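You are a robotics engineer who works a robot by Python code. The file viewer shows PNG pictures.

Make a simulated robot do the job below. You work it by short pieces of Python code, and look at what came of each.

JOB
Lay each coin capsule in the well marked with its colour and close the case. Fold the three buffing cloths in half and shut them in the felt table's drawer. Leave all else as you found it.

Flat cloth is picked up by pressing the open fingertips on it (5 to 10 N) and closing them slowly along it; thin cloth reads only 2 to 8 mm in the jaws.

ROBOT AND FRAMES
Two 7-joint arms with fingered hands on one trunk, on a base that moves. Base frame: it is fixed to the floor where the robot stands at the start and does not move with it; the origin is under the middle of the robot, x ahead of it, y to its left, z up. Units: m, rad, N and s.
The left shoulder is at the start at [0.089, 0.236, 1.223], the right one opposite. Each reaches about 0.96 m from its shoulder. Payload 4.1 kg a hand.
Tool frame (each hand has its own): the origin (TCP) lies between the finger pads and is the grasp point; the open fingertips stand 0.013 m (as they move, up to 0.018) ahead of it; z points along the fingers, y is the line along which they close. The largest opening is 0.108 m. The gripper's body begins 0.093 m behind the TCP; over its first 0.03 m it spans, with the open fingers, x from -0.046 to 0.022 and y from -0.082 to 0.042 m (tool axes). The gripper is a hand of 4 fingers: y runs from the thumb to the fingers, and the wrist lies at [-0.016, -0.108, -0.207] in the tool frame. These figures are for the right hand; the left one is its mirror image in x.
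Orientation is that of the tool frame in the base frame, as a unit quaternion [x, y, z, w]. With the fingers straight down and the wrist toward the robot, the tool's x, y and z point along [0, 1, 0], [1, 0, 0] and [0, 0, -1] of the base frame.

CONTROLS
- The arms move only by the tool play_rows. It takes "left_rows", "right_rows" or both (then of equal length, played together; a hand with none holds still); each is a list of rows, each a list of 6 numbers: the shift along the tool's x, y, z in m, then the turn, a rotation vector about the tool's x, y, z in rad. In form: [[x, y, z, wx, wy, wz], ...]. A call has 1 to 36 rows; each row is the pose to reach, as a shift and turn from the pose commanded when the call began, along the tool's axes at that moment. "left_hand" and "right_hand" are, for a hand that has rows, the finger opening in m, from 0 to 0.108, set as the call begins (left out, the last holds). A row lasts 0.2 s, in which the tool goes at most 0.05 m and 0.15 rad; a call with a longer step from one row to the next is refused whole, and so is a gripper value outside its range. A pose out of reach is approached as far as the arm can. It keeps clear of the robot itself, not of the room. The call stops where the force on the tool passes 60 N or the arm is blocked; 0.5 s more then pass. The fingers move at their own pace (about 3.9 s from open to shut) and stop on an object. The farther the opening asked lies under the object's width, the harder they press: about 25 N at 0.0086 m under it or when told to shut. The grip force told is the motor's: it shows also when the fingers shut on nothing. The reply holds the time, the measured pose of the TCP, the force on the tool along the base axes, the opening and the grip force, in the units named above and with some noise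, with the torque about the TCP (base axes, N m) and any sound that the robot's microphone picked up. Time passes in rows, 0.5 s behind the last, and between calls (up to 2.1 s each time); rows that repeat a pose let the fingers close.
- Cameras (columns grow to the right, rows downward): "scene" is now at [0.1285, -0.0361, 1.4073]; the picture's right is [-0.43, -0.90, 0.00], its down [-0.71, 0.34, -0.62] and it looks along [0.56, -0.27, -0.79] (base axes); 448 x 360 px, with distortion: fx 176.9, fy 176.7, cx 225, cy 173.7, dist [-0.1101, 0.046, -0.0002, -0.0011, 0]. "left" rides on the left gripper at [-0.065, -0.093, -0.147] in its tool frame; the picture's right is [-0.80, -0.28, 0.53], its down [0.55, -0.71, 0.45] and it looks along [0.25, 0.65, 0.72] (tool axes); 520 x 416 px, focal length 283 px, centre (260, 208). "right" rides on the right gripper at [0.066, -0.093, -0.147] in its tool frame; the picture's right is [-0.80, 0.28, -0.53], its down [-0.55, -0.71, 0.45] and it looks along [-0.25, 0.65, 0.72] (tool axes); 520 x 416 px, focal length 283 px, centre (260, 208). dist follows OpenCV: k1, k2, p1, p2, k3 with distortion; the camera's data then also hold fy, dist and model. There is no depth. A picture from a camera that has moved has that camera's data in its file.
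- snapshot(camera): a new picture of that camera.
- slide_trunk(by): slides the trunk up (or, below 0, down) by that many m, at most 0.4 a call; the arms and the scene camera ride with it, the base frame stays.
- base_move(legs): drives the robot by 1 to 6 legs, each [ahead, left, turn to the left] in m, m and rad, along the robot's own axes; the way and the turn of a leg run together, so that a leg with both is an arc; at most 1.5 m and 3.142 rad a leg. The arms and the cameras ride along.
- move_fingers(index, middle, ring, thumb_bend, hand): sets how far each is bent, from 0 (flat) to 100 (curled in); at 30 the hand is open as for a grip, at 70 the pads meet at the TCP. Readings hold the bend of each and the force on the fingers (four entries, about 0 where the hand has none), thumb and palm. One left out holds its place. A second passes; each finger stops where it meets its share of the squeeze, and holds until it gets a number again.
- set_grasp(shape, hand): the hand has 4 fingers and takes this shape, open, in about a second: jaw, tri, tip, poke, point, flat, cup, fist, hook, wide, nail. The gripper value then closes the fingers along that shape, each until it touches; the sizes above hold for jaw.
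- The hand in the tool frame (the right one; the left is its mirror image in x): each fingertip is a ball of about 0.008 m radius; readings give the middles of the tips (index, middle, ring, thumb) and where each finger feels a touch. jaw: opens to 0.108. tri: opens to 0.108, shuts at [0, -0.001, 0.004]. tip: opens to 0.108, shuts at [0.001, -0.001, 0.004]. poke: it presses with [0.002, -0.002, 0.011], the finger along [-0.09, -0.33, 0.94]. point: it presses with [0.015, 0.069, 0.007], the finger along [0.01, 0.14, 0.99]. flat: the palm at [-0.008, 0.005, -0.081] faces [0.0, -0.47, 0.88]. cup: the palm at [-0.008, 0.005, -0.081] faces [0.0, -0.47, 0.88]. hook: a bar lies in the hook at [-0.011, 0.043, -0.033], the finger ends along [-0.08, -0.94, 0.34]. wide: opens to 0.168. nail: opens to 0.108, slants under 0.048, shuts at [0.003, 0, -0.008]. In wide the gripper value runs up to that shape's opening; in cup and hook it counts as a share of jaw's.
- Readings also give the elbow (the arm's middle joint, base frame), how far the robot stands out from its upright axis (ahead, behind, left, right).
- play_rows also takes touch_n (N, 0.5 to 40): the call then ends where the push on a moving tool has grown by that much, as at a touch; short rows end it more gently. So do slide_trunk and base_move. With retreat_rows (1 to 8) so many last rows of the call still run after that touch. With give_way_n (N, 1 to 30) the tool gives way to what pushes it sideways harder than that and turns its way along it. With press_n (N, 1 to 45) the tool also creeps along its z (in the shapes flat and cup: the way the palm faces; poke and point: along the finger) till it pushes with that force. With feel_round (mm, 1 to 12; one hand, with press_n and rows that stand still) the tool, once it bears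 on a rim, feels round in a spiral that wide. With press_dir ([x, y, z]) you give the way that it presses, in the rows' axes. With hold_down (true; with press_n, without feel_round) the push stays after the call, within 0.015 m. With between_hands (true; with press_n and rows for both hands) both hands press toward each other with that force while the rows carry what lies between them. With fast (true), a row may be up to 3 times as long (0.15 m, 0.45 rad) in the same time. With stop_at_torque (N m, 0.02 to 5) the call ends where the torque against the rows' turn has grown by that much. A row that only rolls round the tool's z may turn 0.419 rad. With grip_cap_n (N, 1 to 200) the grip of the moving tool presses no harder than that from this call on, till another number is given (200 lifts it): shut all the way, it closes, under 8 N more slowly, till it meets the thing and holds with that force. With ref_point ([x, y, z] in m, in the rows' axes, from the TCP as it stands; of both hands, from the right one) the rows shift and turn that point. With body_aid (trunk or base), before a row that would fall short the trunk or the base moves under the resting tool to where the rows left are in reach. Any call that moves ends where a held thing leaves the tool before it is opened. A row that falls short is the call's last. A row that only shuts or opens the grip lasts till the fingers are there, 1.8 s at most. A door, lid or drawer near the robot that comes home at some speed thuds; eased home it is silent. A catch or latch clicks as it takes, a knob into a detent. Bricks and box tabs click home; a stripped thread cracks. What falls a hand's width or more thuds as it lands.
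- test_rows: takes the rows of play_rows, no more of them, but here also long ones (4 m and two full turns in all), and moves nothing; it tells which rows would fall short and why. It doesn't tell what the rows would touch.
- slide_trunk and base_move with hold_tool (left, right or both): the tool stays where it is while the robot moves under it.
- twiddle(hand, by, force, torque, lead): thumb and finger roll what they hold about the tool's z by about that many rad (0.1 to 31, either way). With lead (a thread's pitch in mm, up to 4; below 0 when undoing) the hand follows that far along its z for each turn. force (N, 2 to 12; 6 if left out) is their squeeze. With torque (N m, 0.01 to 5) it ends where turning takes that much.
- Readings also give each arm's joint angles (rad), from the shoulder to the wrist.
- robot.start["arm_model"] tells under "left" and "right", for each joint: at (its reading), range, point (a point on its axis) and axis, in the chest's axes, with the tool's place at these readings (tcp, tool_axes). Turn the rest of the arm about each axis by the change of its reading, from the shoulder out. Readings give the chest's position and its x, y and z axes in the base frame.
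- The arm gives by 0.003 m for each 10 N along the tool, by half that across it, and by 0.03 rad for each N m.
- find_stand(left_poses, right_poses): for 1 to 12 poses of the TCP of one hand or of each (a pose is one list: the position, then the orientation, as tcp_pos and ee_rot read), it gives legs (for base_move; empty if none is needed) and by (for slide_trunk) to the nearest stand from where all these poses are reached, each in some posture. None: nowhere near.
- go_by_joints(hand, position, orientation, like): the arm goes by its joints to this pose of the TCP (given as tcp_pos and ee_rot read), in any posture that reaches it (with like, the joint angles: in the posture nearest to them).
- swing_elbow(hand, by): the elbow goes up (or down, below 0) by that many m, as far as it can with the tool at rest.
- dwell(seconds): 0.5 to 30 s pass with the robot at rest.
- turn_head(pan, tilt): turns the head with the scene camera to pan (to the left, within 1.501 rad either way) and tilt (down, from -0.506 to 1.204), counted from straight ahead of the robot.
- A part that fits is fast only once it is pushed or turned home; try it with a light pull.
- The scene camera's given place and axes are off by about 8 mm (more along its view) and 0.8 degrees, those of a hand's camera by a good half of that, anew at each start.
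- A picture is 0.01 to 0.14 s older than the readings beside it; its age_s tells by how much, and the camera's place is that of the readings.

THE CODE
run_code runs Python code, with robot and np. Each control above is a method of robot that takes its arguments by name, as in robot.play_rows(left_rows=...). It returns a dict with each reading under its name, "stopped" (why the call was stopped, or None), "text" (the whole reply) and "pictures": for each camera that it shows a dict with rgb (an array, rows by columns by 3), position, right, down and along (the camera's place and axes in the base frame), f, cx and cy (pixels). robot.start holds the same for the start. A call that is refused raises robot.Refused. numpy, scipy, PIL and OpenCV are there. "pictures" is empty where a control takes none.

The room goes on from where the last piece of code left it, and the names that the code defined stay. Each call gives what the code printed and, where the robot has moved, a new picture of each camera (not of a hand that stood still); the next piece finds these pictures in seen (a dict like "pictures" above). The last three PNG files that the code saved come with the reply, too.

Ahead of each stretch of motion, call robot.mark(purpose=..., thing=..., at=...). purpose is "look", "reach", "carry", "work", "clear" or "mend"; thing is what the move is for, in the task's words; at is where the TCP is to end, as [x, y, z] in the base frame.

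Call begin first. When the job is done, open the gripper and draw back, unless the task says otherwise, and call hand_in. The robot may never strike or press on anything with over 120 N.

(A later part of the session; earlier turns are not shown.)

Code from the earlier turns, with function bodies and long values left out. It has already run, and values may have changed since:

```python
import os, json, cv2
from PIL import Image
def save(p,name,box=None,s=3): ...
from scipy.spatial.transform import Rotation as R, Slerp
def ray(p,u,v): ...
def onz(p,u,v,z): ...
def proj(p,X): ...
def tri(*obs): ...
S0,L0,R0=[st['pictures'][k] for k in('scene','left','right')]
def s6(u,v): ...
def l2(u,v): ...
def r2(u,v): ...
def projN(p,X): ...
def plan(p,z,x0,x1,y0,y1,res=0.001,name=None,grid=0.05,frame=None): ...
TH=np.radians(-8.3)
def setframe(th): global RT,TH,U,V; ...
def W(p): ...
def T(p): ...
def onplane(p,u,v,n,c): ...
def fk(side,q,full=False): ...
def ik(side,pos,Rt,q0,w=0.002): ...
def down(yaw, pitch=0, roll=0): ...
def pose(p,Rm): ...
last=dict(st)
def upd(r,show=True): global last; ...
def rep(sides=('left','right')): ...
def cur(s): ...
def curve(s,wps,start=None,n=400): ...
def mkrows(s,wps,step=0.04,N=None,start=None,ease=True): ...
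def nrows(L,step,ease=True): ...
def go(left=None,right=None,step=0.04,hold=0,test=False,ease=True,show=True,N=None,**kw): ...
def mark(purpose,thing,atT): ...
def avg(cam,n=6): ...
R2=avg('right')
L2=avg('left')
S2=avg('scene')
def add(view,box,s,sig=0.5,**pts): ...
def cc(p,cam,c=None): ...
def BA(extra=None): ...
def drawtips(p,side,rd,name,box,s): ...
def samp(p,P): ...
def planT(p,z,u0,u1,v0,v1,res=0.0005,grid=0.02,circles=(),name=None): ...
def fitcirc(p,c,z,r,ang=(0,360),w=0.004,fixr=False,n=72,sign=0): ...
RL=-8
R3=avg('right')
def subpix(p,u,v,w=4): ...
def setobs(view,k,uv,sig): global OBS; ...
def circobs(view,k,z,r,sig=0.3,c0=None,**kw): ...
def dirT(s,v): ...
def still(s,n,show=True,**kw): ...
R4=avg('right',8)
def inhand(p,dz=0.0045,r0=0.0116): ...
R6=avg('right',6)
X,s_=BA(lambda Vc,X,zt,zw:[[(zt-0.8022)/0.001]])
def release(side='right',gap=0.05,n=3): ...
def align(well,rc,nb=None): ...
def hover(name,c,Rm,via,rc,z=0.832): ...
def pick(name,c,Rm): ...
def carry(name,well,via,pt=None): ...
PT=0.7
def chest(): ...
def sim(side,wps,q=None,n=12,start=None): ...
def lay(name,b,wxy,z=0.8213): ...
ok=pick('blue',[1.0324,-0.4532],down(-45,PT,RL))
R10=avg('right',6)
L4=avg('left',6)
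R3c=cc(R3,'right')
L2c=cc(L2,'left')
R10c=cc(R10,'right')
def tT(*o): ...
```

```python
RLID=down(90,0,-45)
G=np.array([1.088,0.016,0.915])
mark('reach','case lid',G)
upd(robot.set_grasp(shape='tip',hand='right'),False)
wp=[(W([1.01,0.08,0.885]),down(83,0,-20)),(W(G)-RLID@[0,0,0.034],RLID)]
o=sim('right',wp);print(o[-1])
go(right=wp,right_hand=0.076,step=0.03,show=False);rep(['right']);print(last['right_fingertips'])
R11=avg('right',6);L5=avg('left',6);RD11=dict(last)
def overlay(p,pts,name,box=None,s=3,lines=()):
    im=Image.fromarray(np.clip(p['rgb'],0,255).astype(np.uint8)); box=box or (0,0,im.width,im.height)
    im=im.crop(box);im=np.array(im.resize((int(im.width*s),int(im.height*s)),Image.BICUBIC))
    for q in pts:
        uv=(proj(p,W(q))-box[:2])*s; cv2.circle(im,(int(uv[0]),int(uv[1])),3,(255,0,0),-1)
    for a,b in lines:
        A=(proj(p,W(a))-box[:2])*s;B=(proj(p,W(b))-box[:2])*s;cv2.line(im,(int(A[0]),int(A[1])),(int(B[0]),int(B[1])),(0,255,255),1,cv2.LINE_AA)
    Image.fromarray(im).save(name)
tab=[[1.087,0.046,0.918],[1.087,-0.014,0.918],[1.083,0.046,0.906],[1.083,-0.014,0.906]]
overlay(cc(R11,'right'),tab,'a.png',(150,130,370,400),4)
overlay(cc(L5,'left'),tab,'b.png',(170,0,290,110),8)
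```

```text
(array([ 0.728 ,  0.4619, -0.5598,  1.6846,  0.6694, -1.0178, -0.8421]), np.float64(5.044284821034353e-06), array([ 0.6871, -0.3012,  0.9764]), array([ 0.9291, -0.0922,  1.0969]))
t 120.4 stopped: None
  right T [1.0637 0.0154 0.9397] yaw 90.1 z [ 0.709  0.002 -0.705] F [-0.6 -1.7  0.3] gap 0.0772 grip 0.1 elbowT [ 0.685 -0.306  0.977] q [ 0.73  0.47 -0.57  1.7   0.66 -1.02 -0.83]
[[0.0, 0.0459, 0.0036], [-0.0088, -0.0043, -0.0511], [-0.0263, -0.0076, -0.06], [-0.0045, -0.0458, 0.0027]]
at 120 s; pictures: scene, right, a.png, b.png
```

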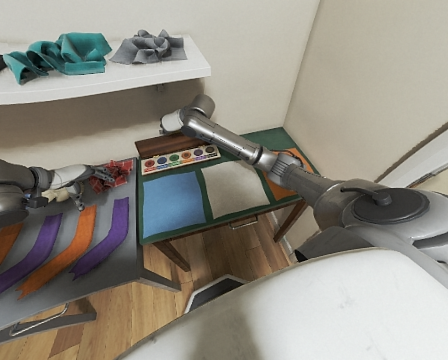

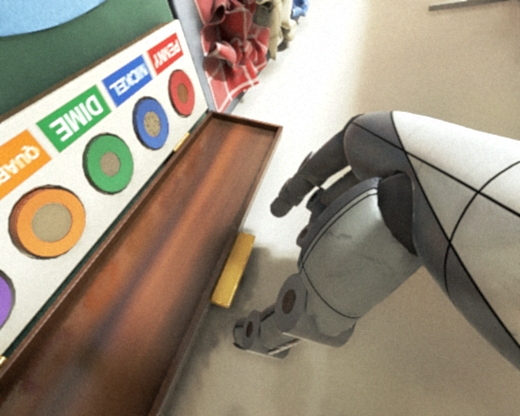

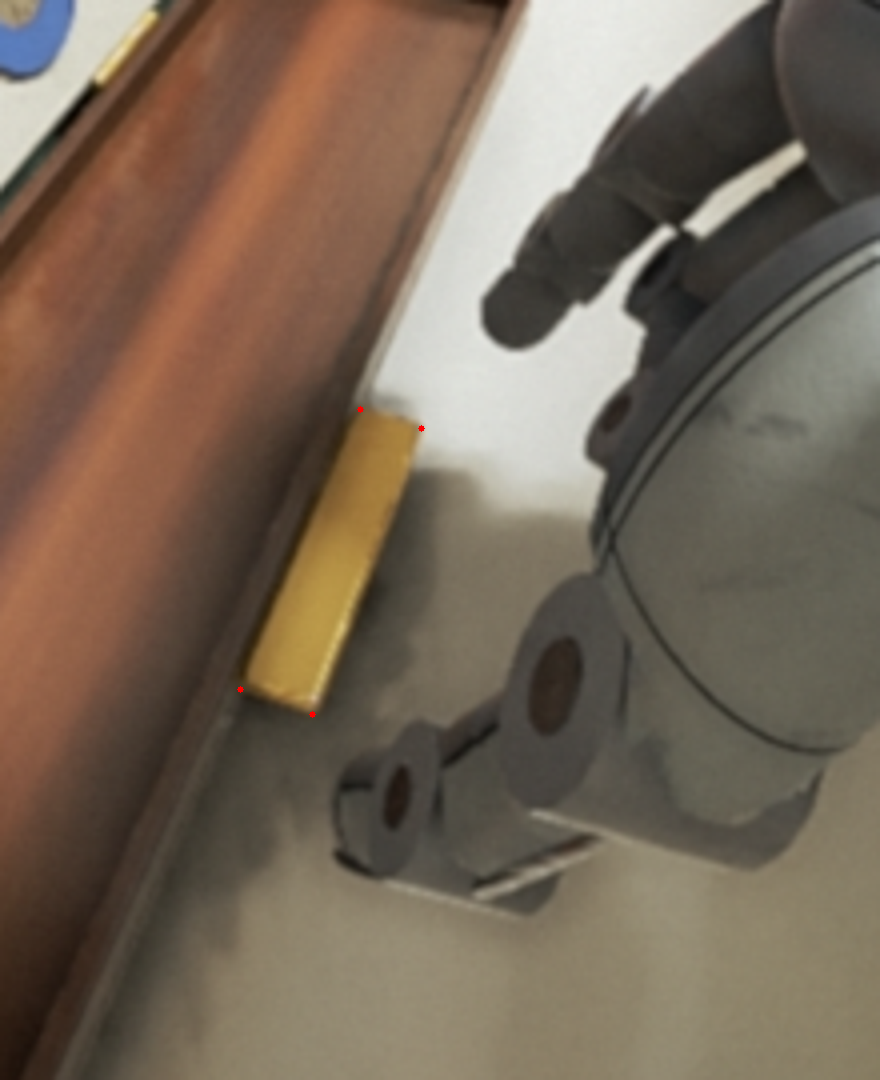

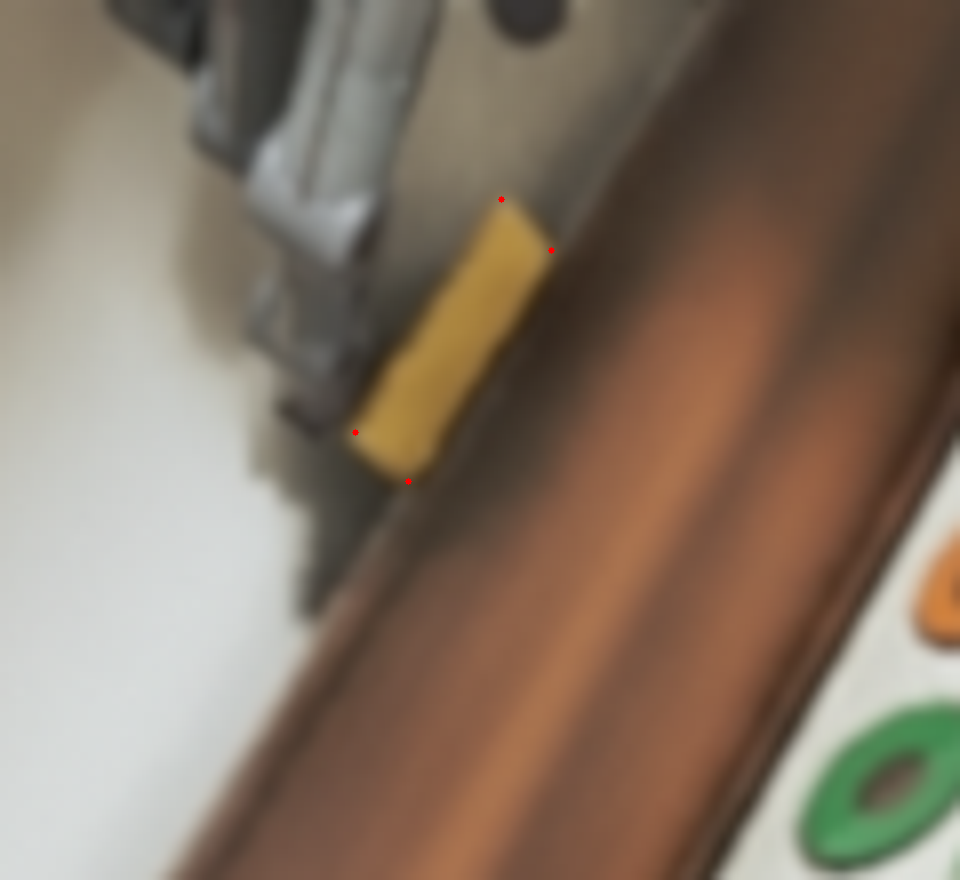

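```python
ti=np.array([0.0,0.038,0.0036]);tt_=np.array([-0.0037,-0.038,0.0027]);mid=(ti+tt_)/2
d=(ti-tt_)/np.linalg.norm(ti-tt_)
Rfix=R.align_vectors([[0,1,0]],[d])[0].as_matrix()
RL2=RLID@Rfix
G=np.array([1.087,0.016,0.9150])
go(right=[(W(G)-RL2@mid,RL2)],step=0.012,show=False);rep(['right']);print(last['right_finger forces'])
still('right',5,right_hand=0.0,grip_cap_n=6,show=False);rep(['right']);print(last['right_fingertips'],last['right_finger forces'])
p,Rm=cur('right');print([T(p+Rm@np.array(last['right_fingertips'][i])) for i in(0,3)])
R12=avg('right',4);L5=avg('left',4)
overlay(cc(R12,'right'),tab,'a.png',(150,130,370,400),4)
overlay(cc(L5,'left'),tab,'b.png',(170,0,290,110),8)
```

```text
t 121.9 stopped: None
  right T [1.084  0.0162 0.9159] yaw 88.6 z [ 0.706  0.012 -0.708] F [-0.2 -0.5  1.2] gap 0.0772 grip 0.0 elbowT [ 0.684 -0.297  0.972] q [ 0.72  0.44 -0.56  1.6   0.67 -0.92 -0.86]
[0.1, 0.0, 0.0, 0.1, 0.0, 0.1]
t 124.3 stopped: None
  right T [1.0839 0.0169 0.9157] yaw 88.6 z [ 0.706  0.012 -0.708] F [0.1 1.  0.9] gap 0.0572 grip 5.7 elbowT [ 0.684 -0.296  0.972] q [ 0.72  0.44 -0.56  1.6   0.67 -0.92 -0.86]
[[0.0, 0.035, 0.0045], [-0.0097, -0.0021, -0.0615], [-0.0268, -0.0063, -0.0698], [-0.0025, -0.0365, 0.0027]] [5.9, 0.0, 0.0, 0.1, 4.1, 0.0]
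[array([1.0879, 0.052 , 0.914 ]), array([ 1.0867, -0.0196,  0.914 ])]
at 124 s; pictures: scene, right, a.png, b.png
```

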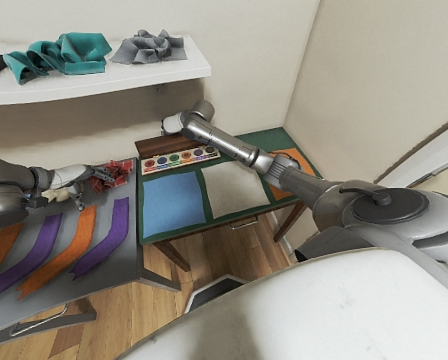

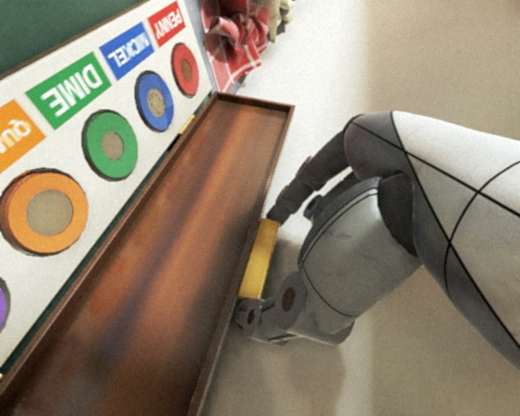

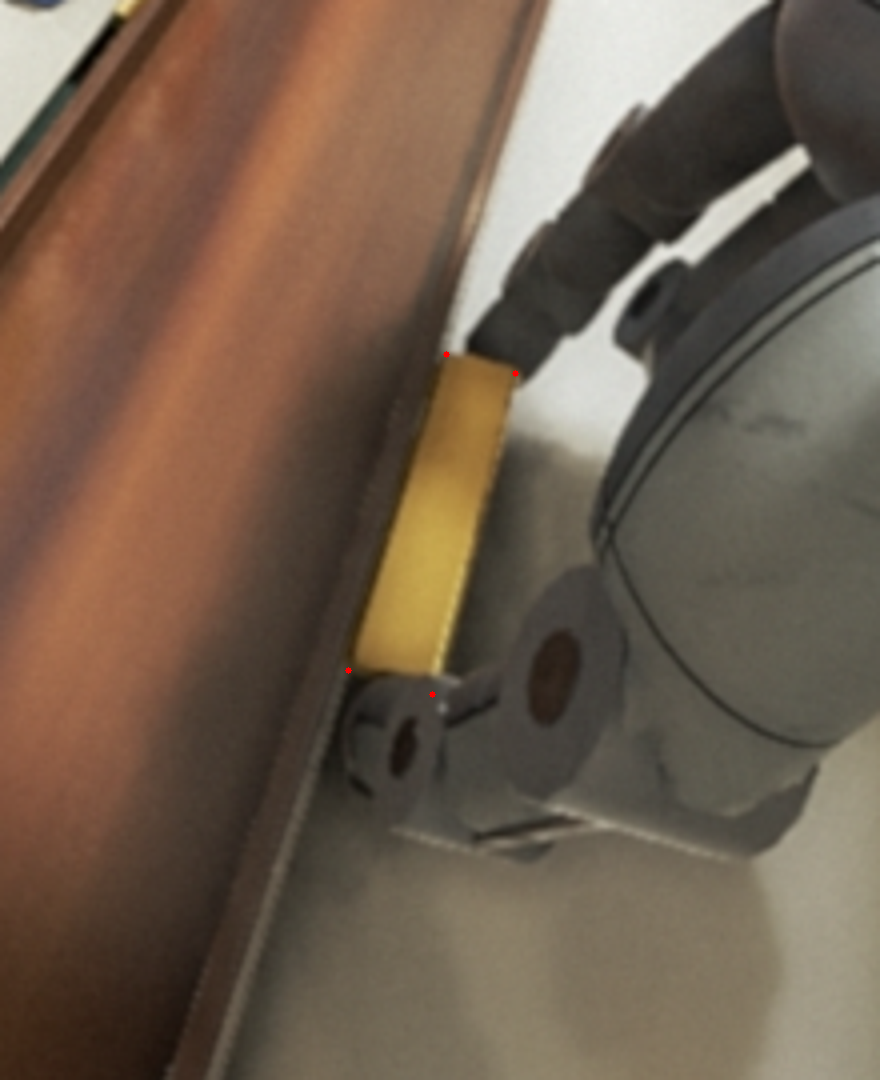

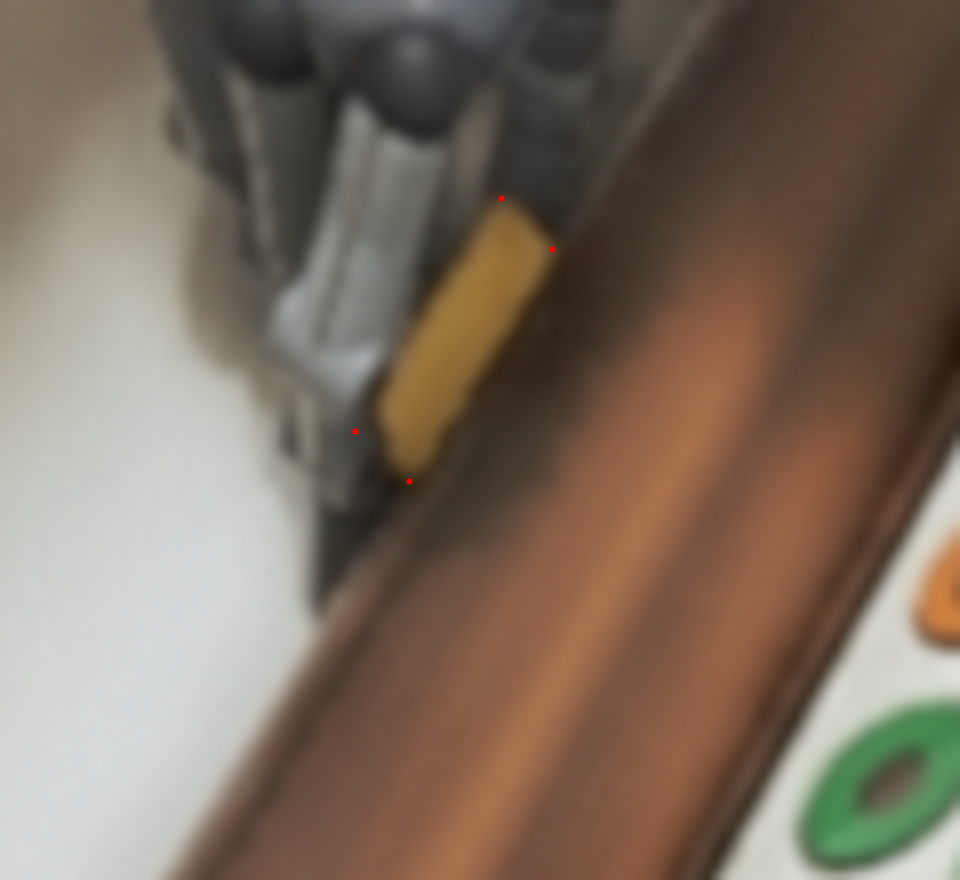

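```python
mark('work','close the case lid',[0.951,0.016,0.827])
p,Rm=cur('right');m=(np.array(last['right_fingertips'][0])+last['right_fingertips'][3])/2
B=T(p+Rm@m);H=np.array([1.0535,0.8205]);r_=np.hypot(B[0]-H[0],B[2]-H[1]);a0=np.arctan2(B[2]-H[1],B[0]-H[0]);print(B,r_,np.degrees(a0))
a1=np.radians(176)
N=15;s=np.arange(1,N+1)/N;s=0.5-0.5*np.cos(np.pi*s)
rows=[]
for a in a0+(a1-a0)*s:
    rr=r_+0.0005*(a-a0)
    rows.append(list(Rm.T@W([H[0]+rr*np.cos(a)-B[0],0,H[1]+rr*np.sin(a)-B[2]]))+[0,0,0])
r=upd(robot.play_rows(right_rows=rows),False);rep(['right']);print(last['right_finger forces'],{k:v for k,v in r.items() if 'sound' in k or 'heard' in k})
R13=avg('right',4);L6=avg('left',4)
save(R13,'a.png',None,2.5);save(L6,'b.png',(180,0,400,220),5)
```

```text
[1.0873 0.0162 0.914 ] 0.09942912490355119 70.11712642639563
t 127.7 stopped: stopped in row 14 (right hand): the held thing left the tool; the commanded pose is now the measured one
  right T [0.9495 0.0158 0.8391] yaw 88.5 z [ 0.71   0.01  -0.705] F [ 0.2 -1.4  3.6] gap 0.0286 grip 0.1 elbowT [ 0.577 -0.324  0.892] q [ 0.39  0.42 -0.64  1.92  0.37 -0.94 -0.74]
[1.7, 0.0, 0.0, 0.0, 3.1, 0.1] {'heard': 'thud'}
at 128 s; pictures: scene, right, a.png, b.png
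```

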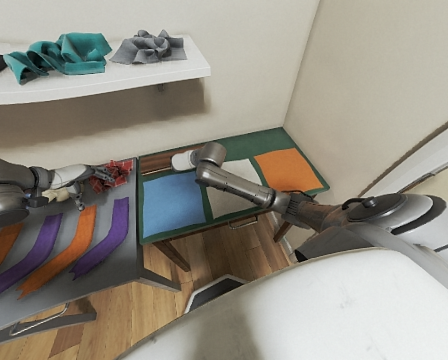

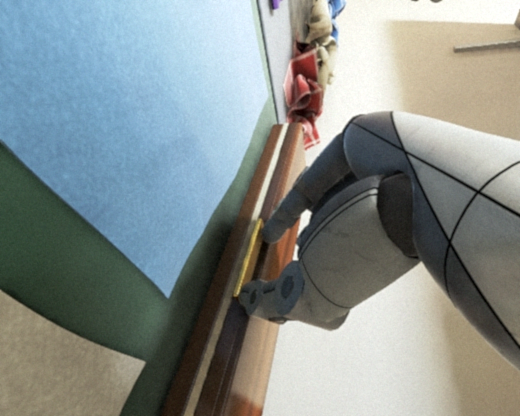

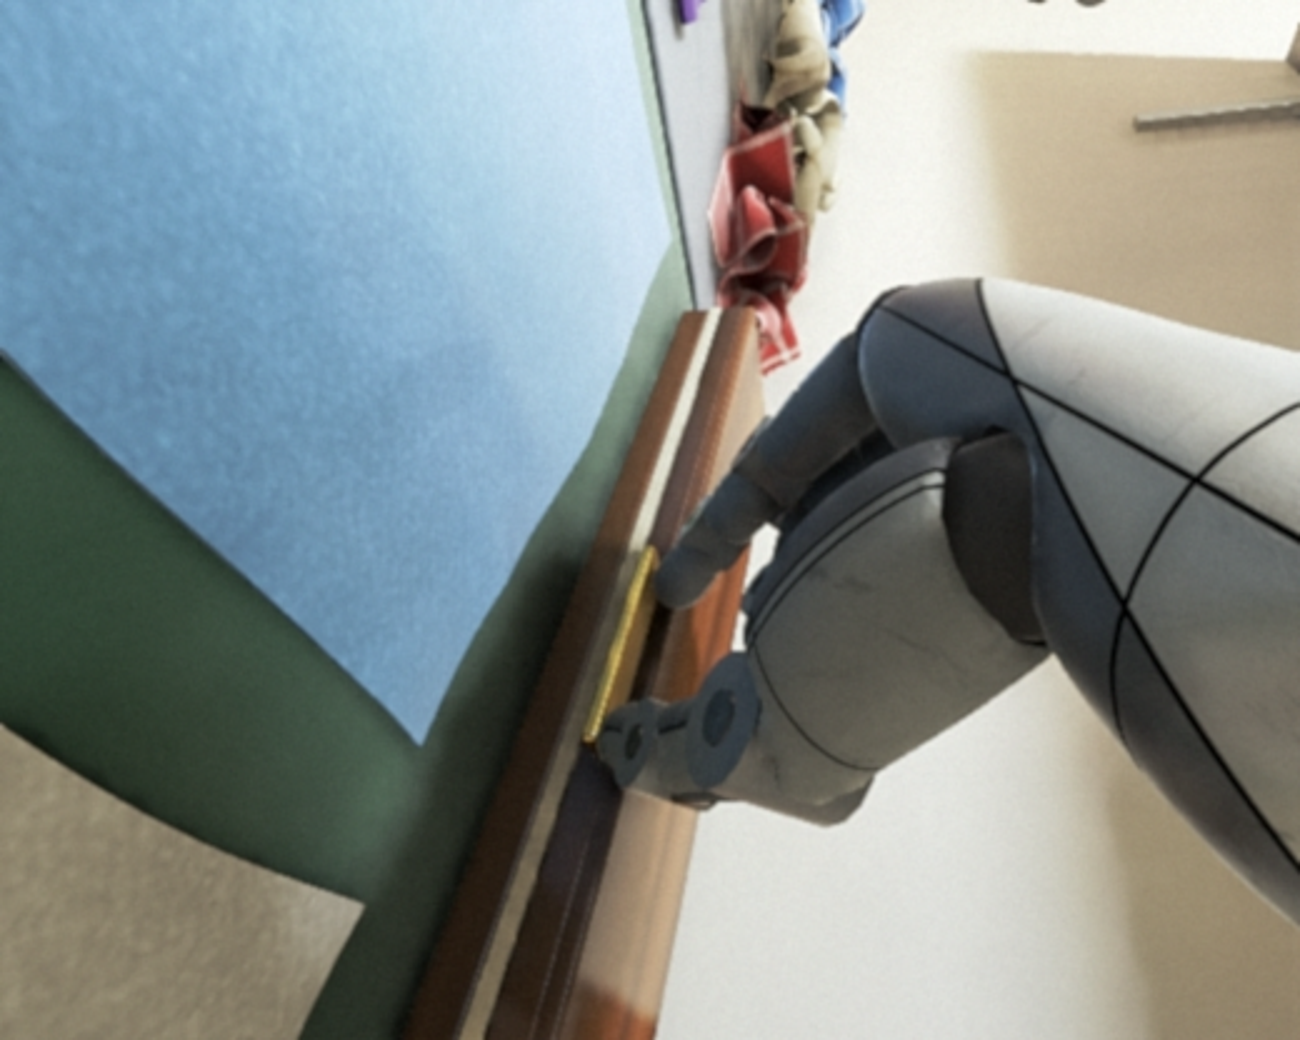

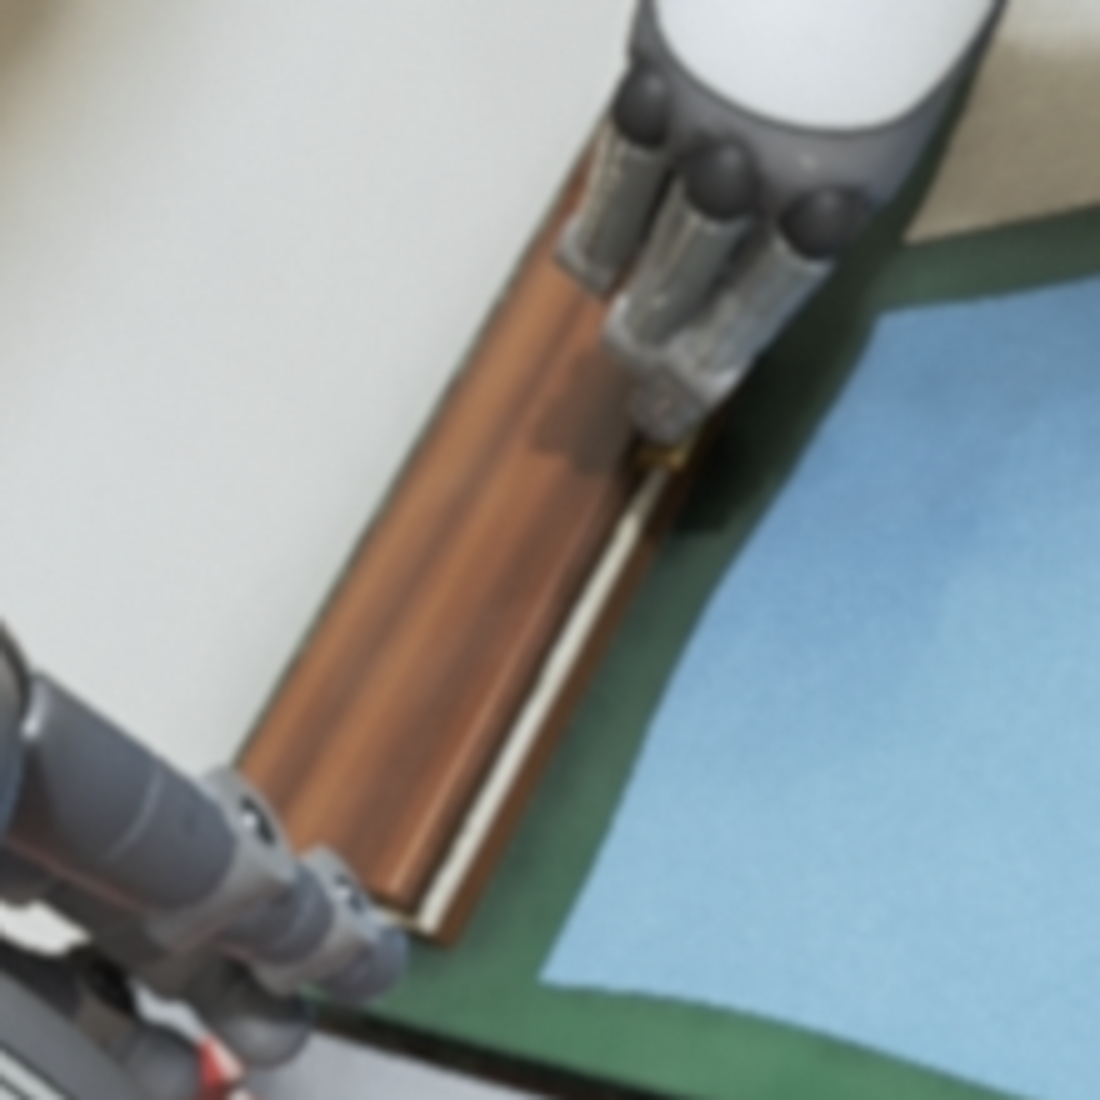

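```python
def front(p,u,v0,v1,z0,z1,res=0.0002,name=None,grid=0.005):
    zs=z1-res*(np.arange(int((z1-z0)/res))+.5); vs=v1-res*(np.arange(int((v1-v0)/res))+.5)
    ZZ,VV=np.meshgrid(zs,vs,indexing='ij')
    im=np.clip(samp(p,W(np.stack([np.full_like(ZZ,u),VV,ZZ],-1))),0,255).astype(np.uint8)
    for g in np.arange(np.ceil(z0/grid)*grid,z1,grid):
        r=int((z1-g)/res); cv2.line(im,(45,r),(70,r),(255,255,0),1);cv2.putText(im,'%.3f'%g,(2,r+4),0,0.4,(255,255,0),1)
    for g in np.arange(np.ceil(v0/(4*grid))*4*grid,v1,4*grid):
        c=int((v1-g)/res); cv2.line(im,(c,0),(c,10),(255,255,0),1);cv2.putText(im,'%.2f'%g,(c+2,20),0,0.4,(255,255,0),1)
    if name: Image.fromarray(im).save(name)
    return im
a=front(cc(R13,'right'),0.9605,-0.07,0.21,0.79,0.85);b=front(cc(L6,'left'),0.9605,-0.07,0.21,0.79,0.85);c=front(cc(L4,'left'),0.9605,-0.07,0.21,0.79,0.85)
Image.fromarray(np.vstack([a,b,c])).save('a.png')
print(last['right_fingertips'],last['text'][:200])
```

```text
[[-0.0001, 0.0219, 0.0054], [-0.0092, -0.0045, -0.0508], [-0.0271, -0.008, -0.0599], [-0.0022, -0.0265, 0.004]] time: 127.7
left_tcp_pos: [0.8502, 0.1803, 0.9404]
left_ee_rot: [0.934, 0.358, 0.002, 0.0]
left_contact_force: [1.9, 0.6, 0.3]
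left_moment: [-0.23, 0.32, -0.13]
left_finger_gap: 0.1076
left_grasp_forc
at 128 s; pictures: a.png
```

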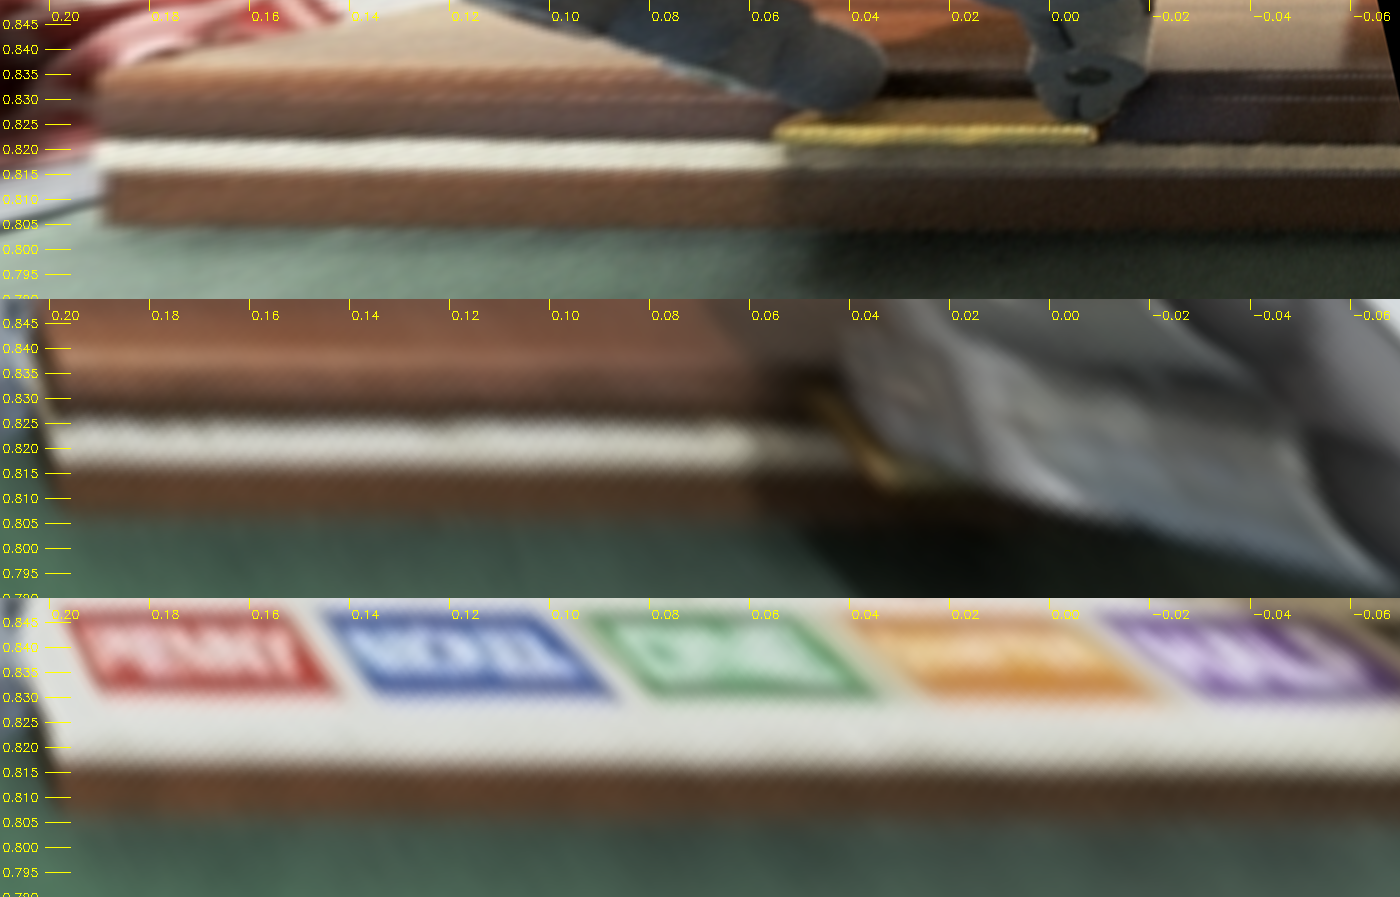

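```python
S0c,L0c,R0c,S2c=cc(S0,'scene'),cc(L0,'left'),cc(R0,'right'),cc(S2,'scene')
print('hL',tT((S0c,110+617/6,80+580/6),(R0c,314/2,212/2),(L0c,968/2,330/2),(S2c,110+612/5,90+694/5)))
print('hR',tT((S0c,110+752/6,80+549/6),(R0c,450/2,330/2),(S2c,110+738/5,90+653/5)))
print('hLbase',tT((R0c,338/2,193/2),(L0c,936/2,297/2)))
a=front(R0c,0.68,-0.58,0.24,0.6,0.82,res=0.0006,grid=0.02);b=front(L0c,0.68,-0.58,0.24,0.6,0.82,res=0.0006,grid=0.02);c=front(S0c,0.68,-0.58,0.24,0.6,0.82,res=0.0006,grid=0.02)
Image.fromarray(np.vstack([a,b,c])).save('a.png')
S5=avg('scene',6)
planT(cc(S5,'scene'),0.802,0.58,1.12,-0.6,0.25,0.0007,grid=0.05,name='b.png')
planT(cc(L6,'left'),0.802,0.6,1.0,-0.35,0.25,0.0005,grid=0.05,name='c.png')
```

```text
hL (array([ 0.6548, -0.1163,  0.7173]), array([0.002 , 0.0004, 0.0028, 0.0029]))
hR (array([ 0.6553, -0.2329,  0.7134]), array([0.0018, 0.0025, 0.0015]))
hLbase (array([ 0.6851, -0.1143,  0.718 ]), array([0.0008, 0.0008]))
at 128 s; pictures: a.png, b.png, c.png
```

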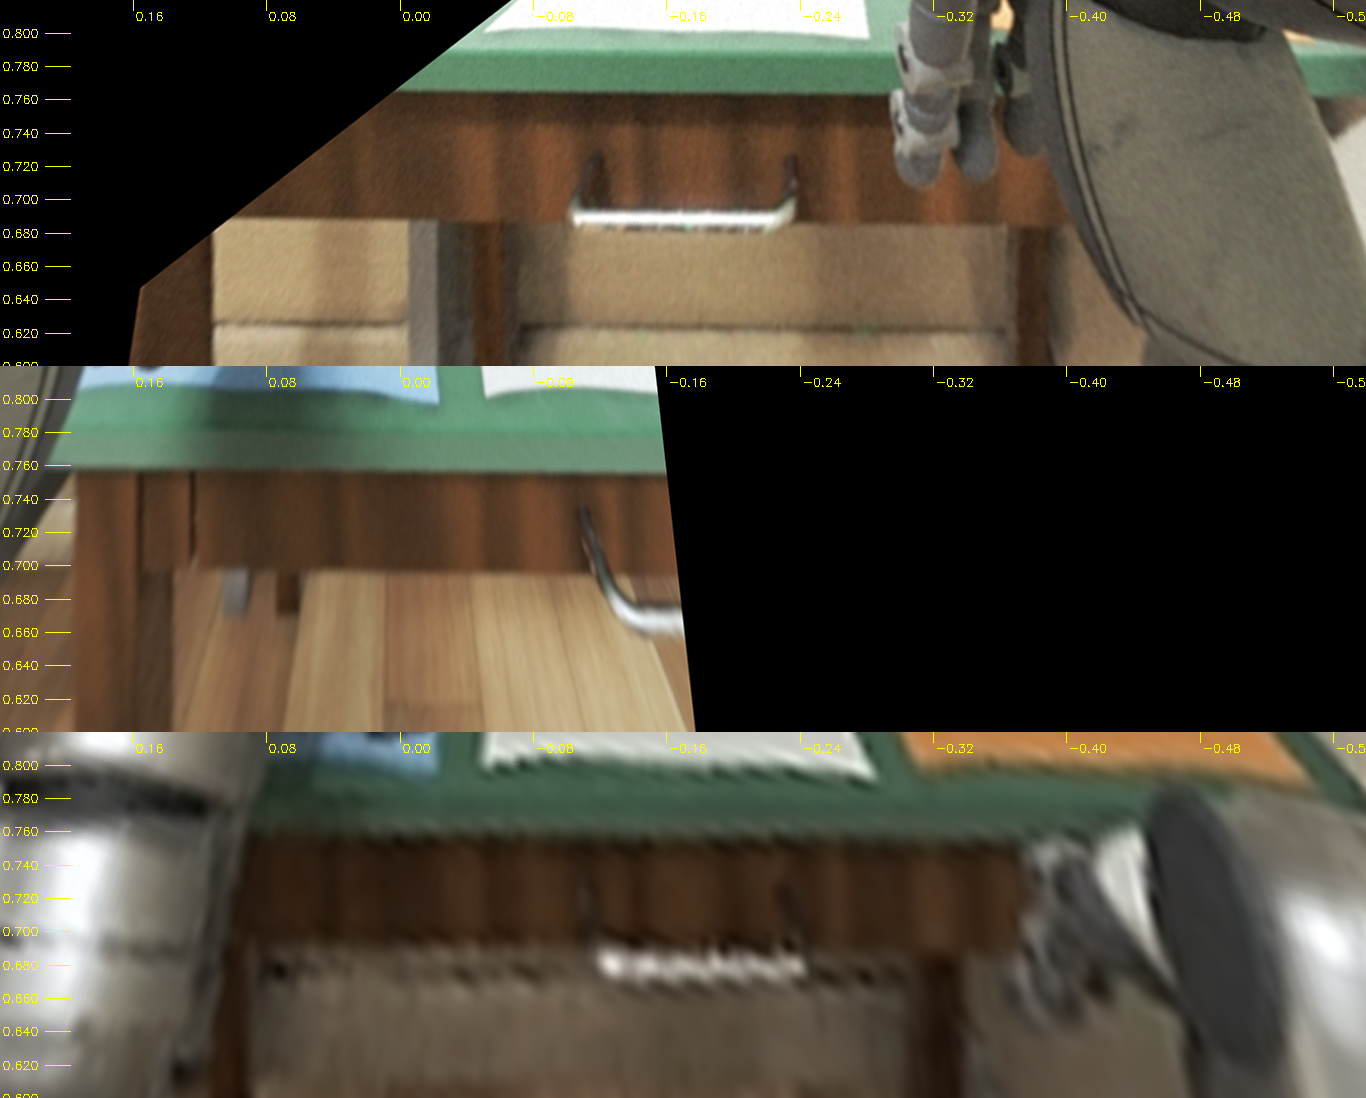

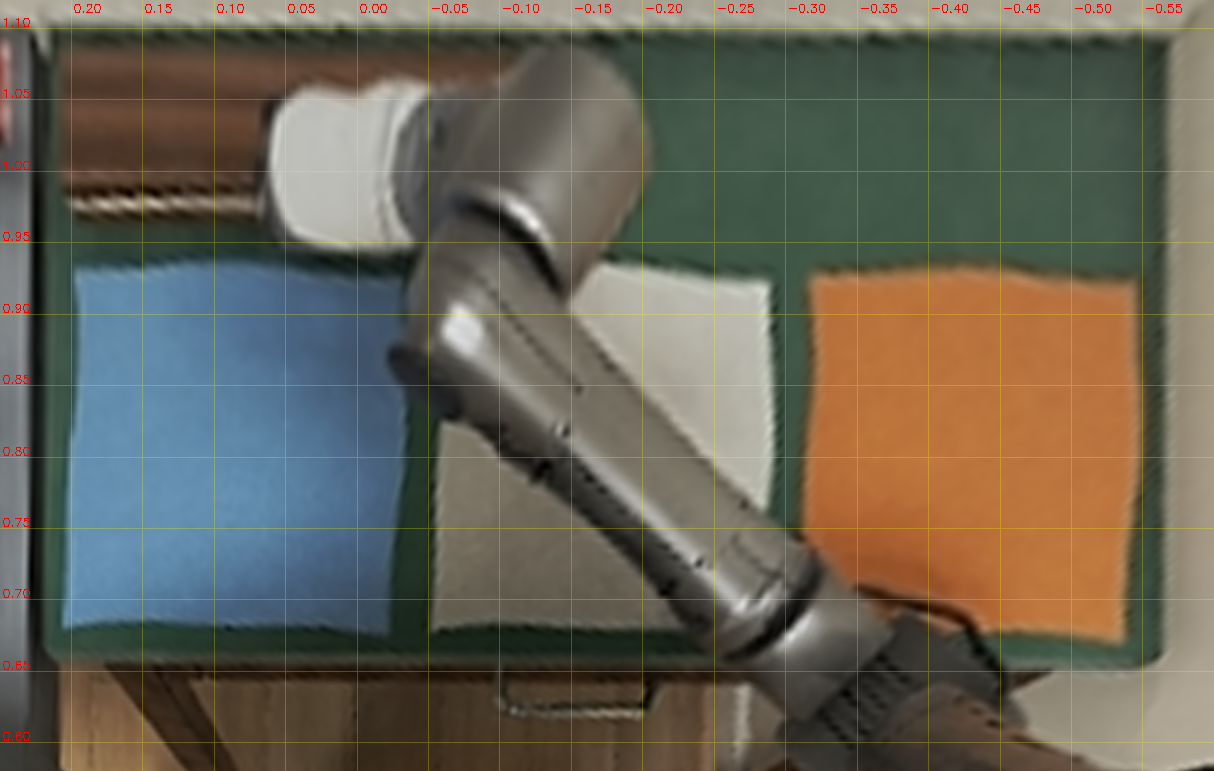

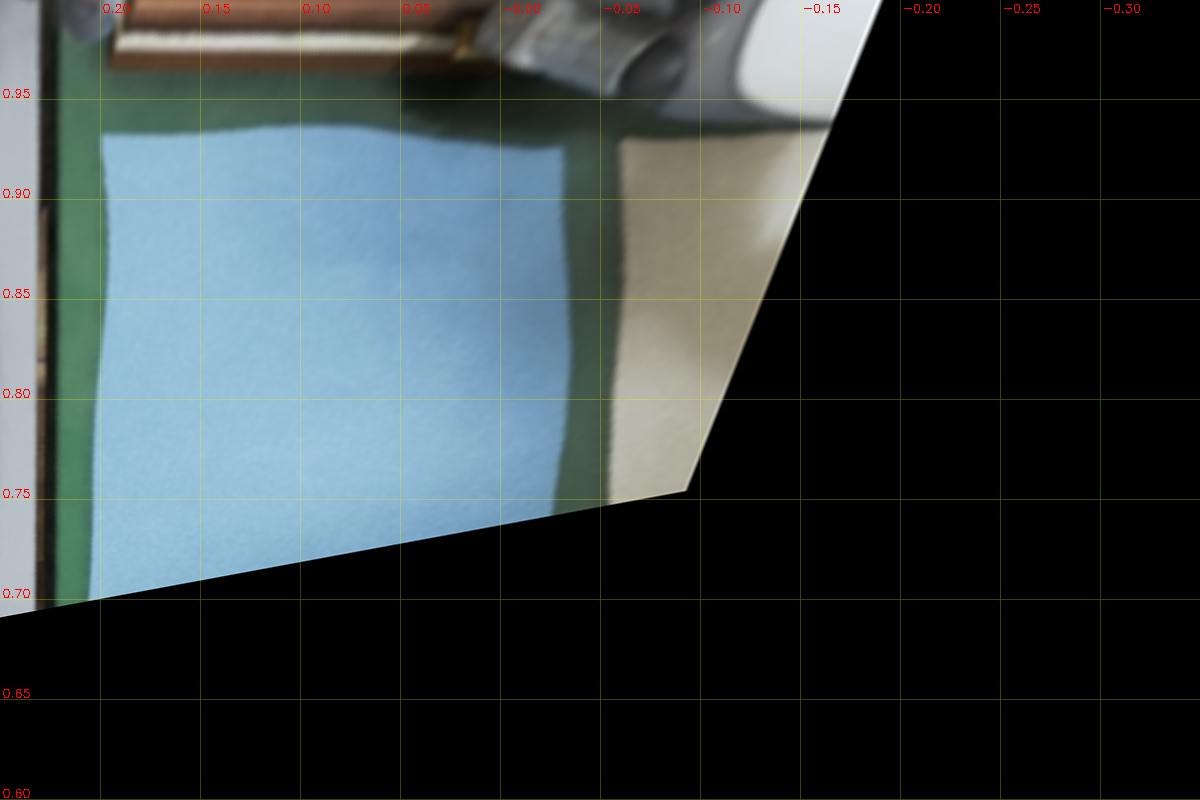

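```python
def standnow():
    c=np.array(last['chest position']);A=np.array(last['chest axes']);return c,np.arctan2(A[0][1],A[0][0])
def asif(stand,p,Rm):
    # pose p,Rm (base frame) as it would lie if the robot stood at stand=(u,v,heading deg in table frame,chest z)
    c,h=standnow();cs=W([stand[0],stand[1],stand[3]]);Rz=R.from_rotvec([0,0,h-(np.radians(stand[2])+TH)]).as_matrix()
    return c+Rz@(np.array(p)-cs),Rz@Rm
def chk(stand,left=None,right=None):
    a={}
    if left: a['left_poses']=[pose(*asif(stand,W(p),Rm)) for p,Rm in left]
    if right: a['right_poses']=[pose(*asif(stand,W(p),Rm)) for p,Rm in right]
    r=robot.find_stand(**a);return r['text'].replace('\n',' ')
print(T(standnow()[0]),np.degrees(standnow()[1]-TH))
for stand in [(0.05,0.05,8.3,1.21),(0.05,0.0,0,1.21),(0.1,0.05,0,1.21),(0.05,0.05,0,1.28),(0.0,0.0,0,1.21)]:
    print(stand)
    print('  pull60',chk(stand,right=[([0.66,-0.175,0.716],down(0,60)),([0.5,-0.175,0.716],down(0,60)),([0.38,-0.175,0.716],down(0,60))]))
    print('  pull25',chk(stand,right=[([0.66,-0.175,0.716],down(0,60)),([0.38,-0.175,0.716],down(0,25))]))
    print('  blue',chk(stand,left=[([0.803,0.18,0.805],down(0)),([0.6,0.1,0.92],down(0)),([0.45,0.065,0.79],down(0)),([0.55,0.065,0.70],down(0))],right=[([0.803,-0.01,0.805],down(0)),([0.6,-0.09,0.92],down(0)),([0.45,-0.125,0.79],down(0)),([0.55,-0.125,0.70],down(0))]))
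for stand in [(0.05,-0.15,0,1.21),(0.1,-0.15,0,1.21),(0.1,-0.15,-15,1.21),(0.08,-0.15,-15,1.28),(0.1,-0.2,-10,1.25)]:
    print(stand)
    for nm,vc,vd in(('white',-0.17,-0.175),('orange',-0.42,-0.32)):
        print('  ',nm,chk(stand,left=[([0.8,vc+0.095,0.805],down(0)),([0.6,vd+0.095,0.92],down(0)),([0.45,vd+0.095,0.79],down(0)),([0.55,vd+0.095,0.70],down(0))],right=[([0.8,vc-0.095,0.805],down(0)),([0.6,vd-0.095,0.92],down(0)),([0.45,vd-0.095,0.79],down(0)),([0.55,vd-0.095,0.70],down(0))]))
```

```text
[0.2836 0.0022 1.2115] 8.36875490241336
(0.05, 0.05, 8.3, 1.21)
  pull60 legs: [] by: 0.0
  pull25 legs: [] by: 0.0
  blue legs: [[0.075, 0.0, 0.0], [0.0, 0.0, -0.262]] by: 0.0
(0.05, 0.0, 0, 1.21)
  pull60 legs: [] by: 0.0
  pull25 legs: [] by: 0.0
  blue legs: [[0.075, 0.0, 0.0]] by: 0.0
(0.1, 0.05, 0, 1.21)
  pull60 legs: [] by: 0.0
  pull25 legs: [] by: 0.0
  blue legs: [] by: 0.0
(0.05, 0.05, 0, 1.28)
  pull60 legs: [] by: -0.1
  pull25 legs: [] by: -0.1
  blue legs: [[0.075, 0.0, 0.0]] by: 0.0
(0.0, 0.0, 0, 1.21)
  pull60 legs: [] by: -0.1
  pull25 legs: [] by: -0.1
  blue legs: [[0.075, 0.0, 0.0]] by: 0.0
(0.05, -0.15, 0, 1.21)
   white legs: [] by: -0.1
   orange legs: [[0.075, -0.15, 0.0]] by: 0.0
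(0.1, -0.15, 0, 1.21)
   white legs: [] by: 0.0
   orange legs: [[0.0, -0.15, 0.0]] by: 0.0
(0.1, -0.15, -15, 1.21)
   white legs: [[0.0, 0.0, 0.262]] by: 0.0
   orange legs: [[0.075, 0.0, 0.0]] by: 0.0
(0.08, -0.15, -15, 1.28)
   white legs: [[0.0, 0.0, 0.262]] by: -0.1
   orange legs: [[0.15, -0.075, 0.0]] by: 0.0
(0.1, -0.2, -10, 1.25)
   white legs: [[0.0, 0.0, 0.262]] by: 0.0
   orange legs: [[0.075, 0.0, 0.0]] by: 0.0
at 128 s; pictures: scene
```

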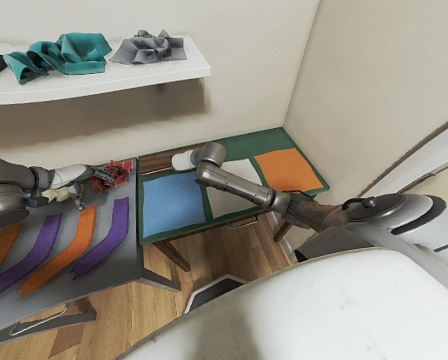

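```python
mark('clear','case lid',[0.82,-0.11,0.89])
wp=[(W([0.94,0.012,0.86]),None),(W([0.82,-0.11,0.89]),down(15,25,-8))]
o=sim('right',wp);print(o[-1],min(x[2][1] for x in o))
go(right=wp,step=0.04,show=False);rep(['right'])
R14=avg('right',4);L7=avg('left',4)
save(R14,'a.png',None,2.5);save(L7,'b.png',(180,0,400,220),5)
def drive(u,v,hd):
    c,h=standnow();dh=np.radians(hd)+TH-h;d=W([u,v,0])[:2]-c[:2]
    # an arc with a constant twist: its chord is turned by half the turn
    a=h+dh/2;k=1 if abs(dh)<1e-3 else (dh/2)/np.sin(dh/2)
    leg=[k*(d[0]*np.cos(a)+d[1]*np.sin(a)),k*(-d[0]*np.sin(a)+d[1]*np.cos(a)),dh];print('leg',np.round(leg,3))
    upd(robot.base_move(legs=[[float(x) for x in leg]]));c,h=standnow();print('stand',T(c),np.degrees(h-TH))
mark('reach','drawer handle',[0.66,-0.168,0.716])
drive(0.12,0.04,0)
```

```text
(array([-0.0984, -0.1041, -0.336 ,  2.343 , -0.3559, -1.2048,  0.0183]), np.float64(7.795025287188187e-06), array([ 0.37  , -0.1766,  0.8312]), array([ 0.6374, -0.1458,  1.032 ])) -0.3389169556713978
t 131.0 stopped: None
  right T [ 0.821  -0.1094  0.8894] yaw 14.9 z [ 0.44  -0.026 -0.898] F [ 1.  -0.6  0.1] gap 0.0 grip 2.9 elbowT [ 0.405 -0.288  0.833] q [-0.04  0.21 -0.5   2.35 -0.39 -1.26  0.39]
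leg [-0.16   0.049 -0.146]
t 133.1 stopped: None
  left T [0.6877 0.2572 0.9401] yaw -48.1 z [ 0.003 -0.001 -1.   ] F [1.6 2.1 0.5] gap 0.1076 grip 0.0 elbowT [0.405 0.6   1.228] q [ 1.11  1.34 -1.36  2.22  1.1  -0.68  0.47]
  right T [ 0.6335 -0.1507  0.889 ] yaw 6.7 z [ 0.432 -0.089 -0.898] F [-1.  -0.3  0.7] gap 0.0 grip 2.7 elbowT [ 0.196 -0.267  0.833] q [-0.04  0.21 -0.5   2.35 -0.39 -1.26  0.39]
stand [0.1177 0.0386 1.2116] 0.020808387494082516
at 133 s; pictures: scene, right, left, a.png, b.png
```

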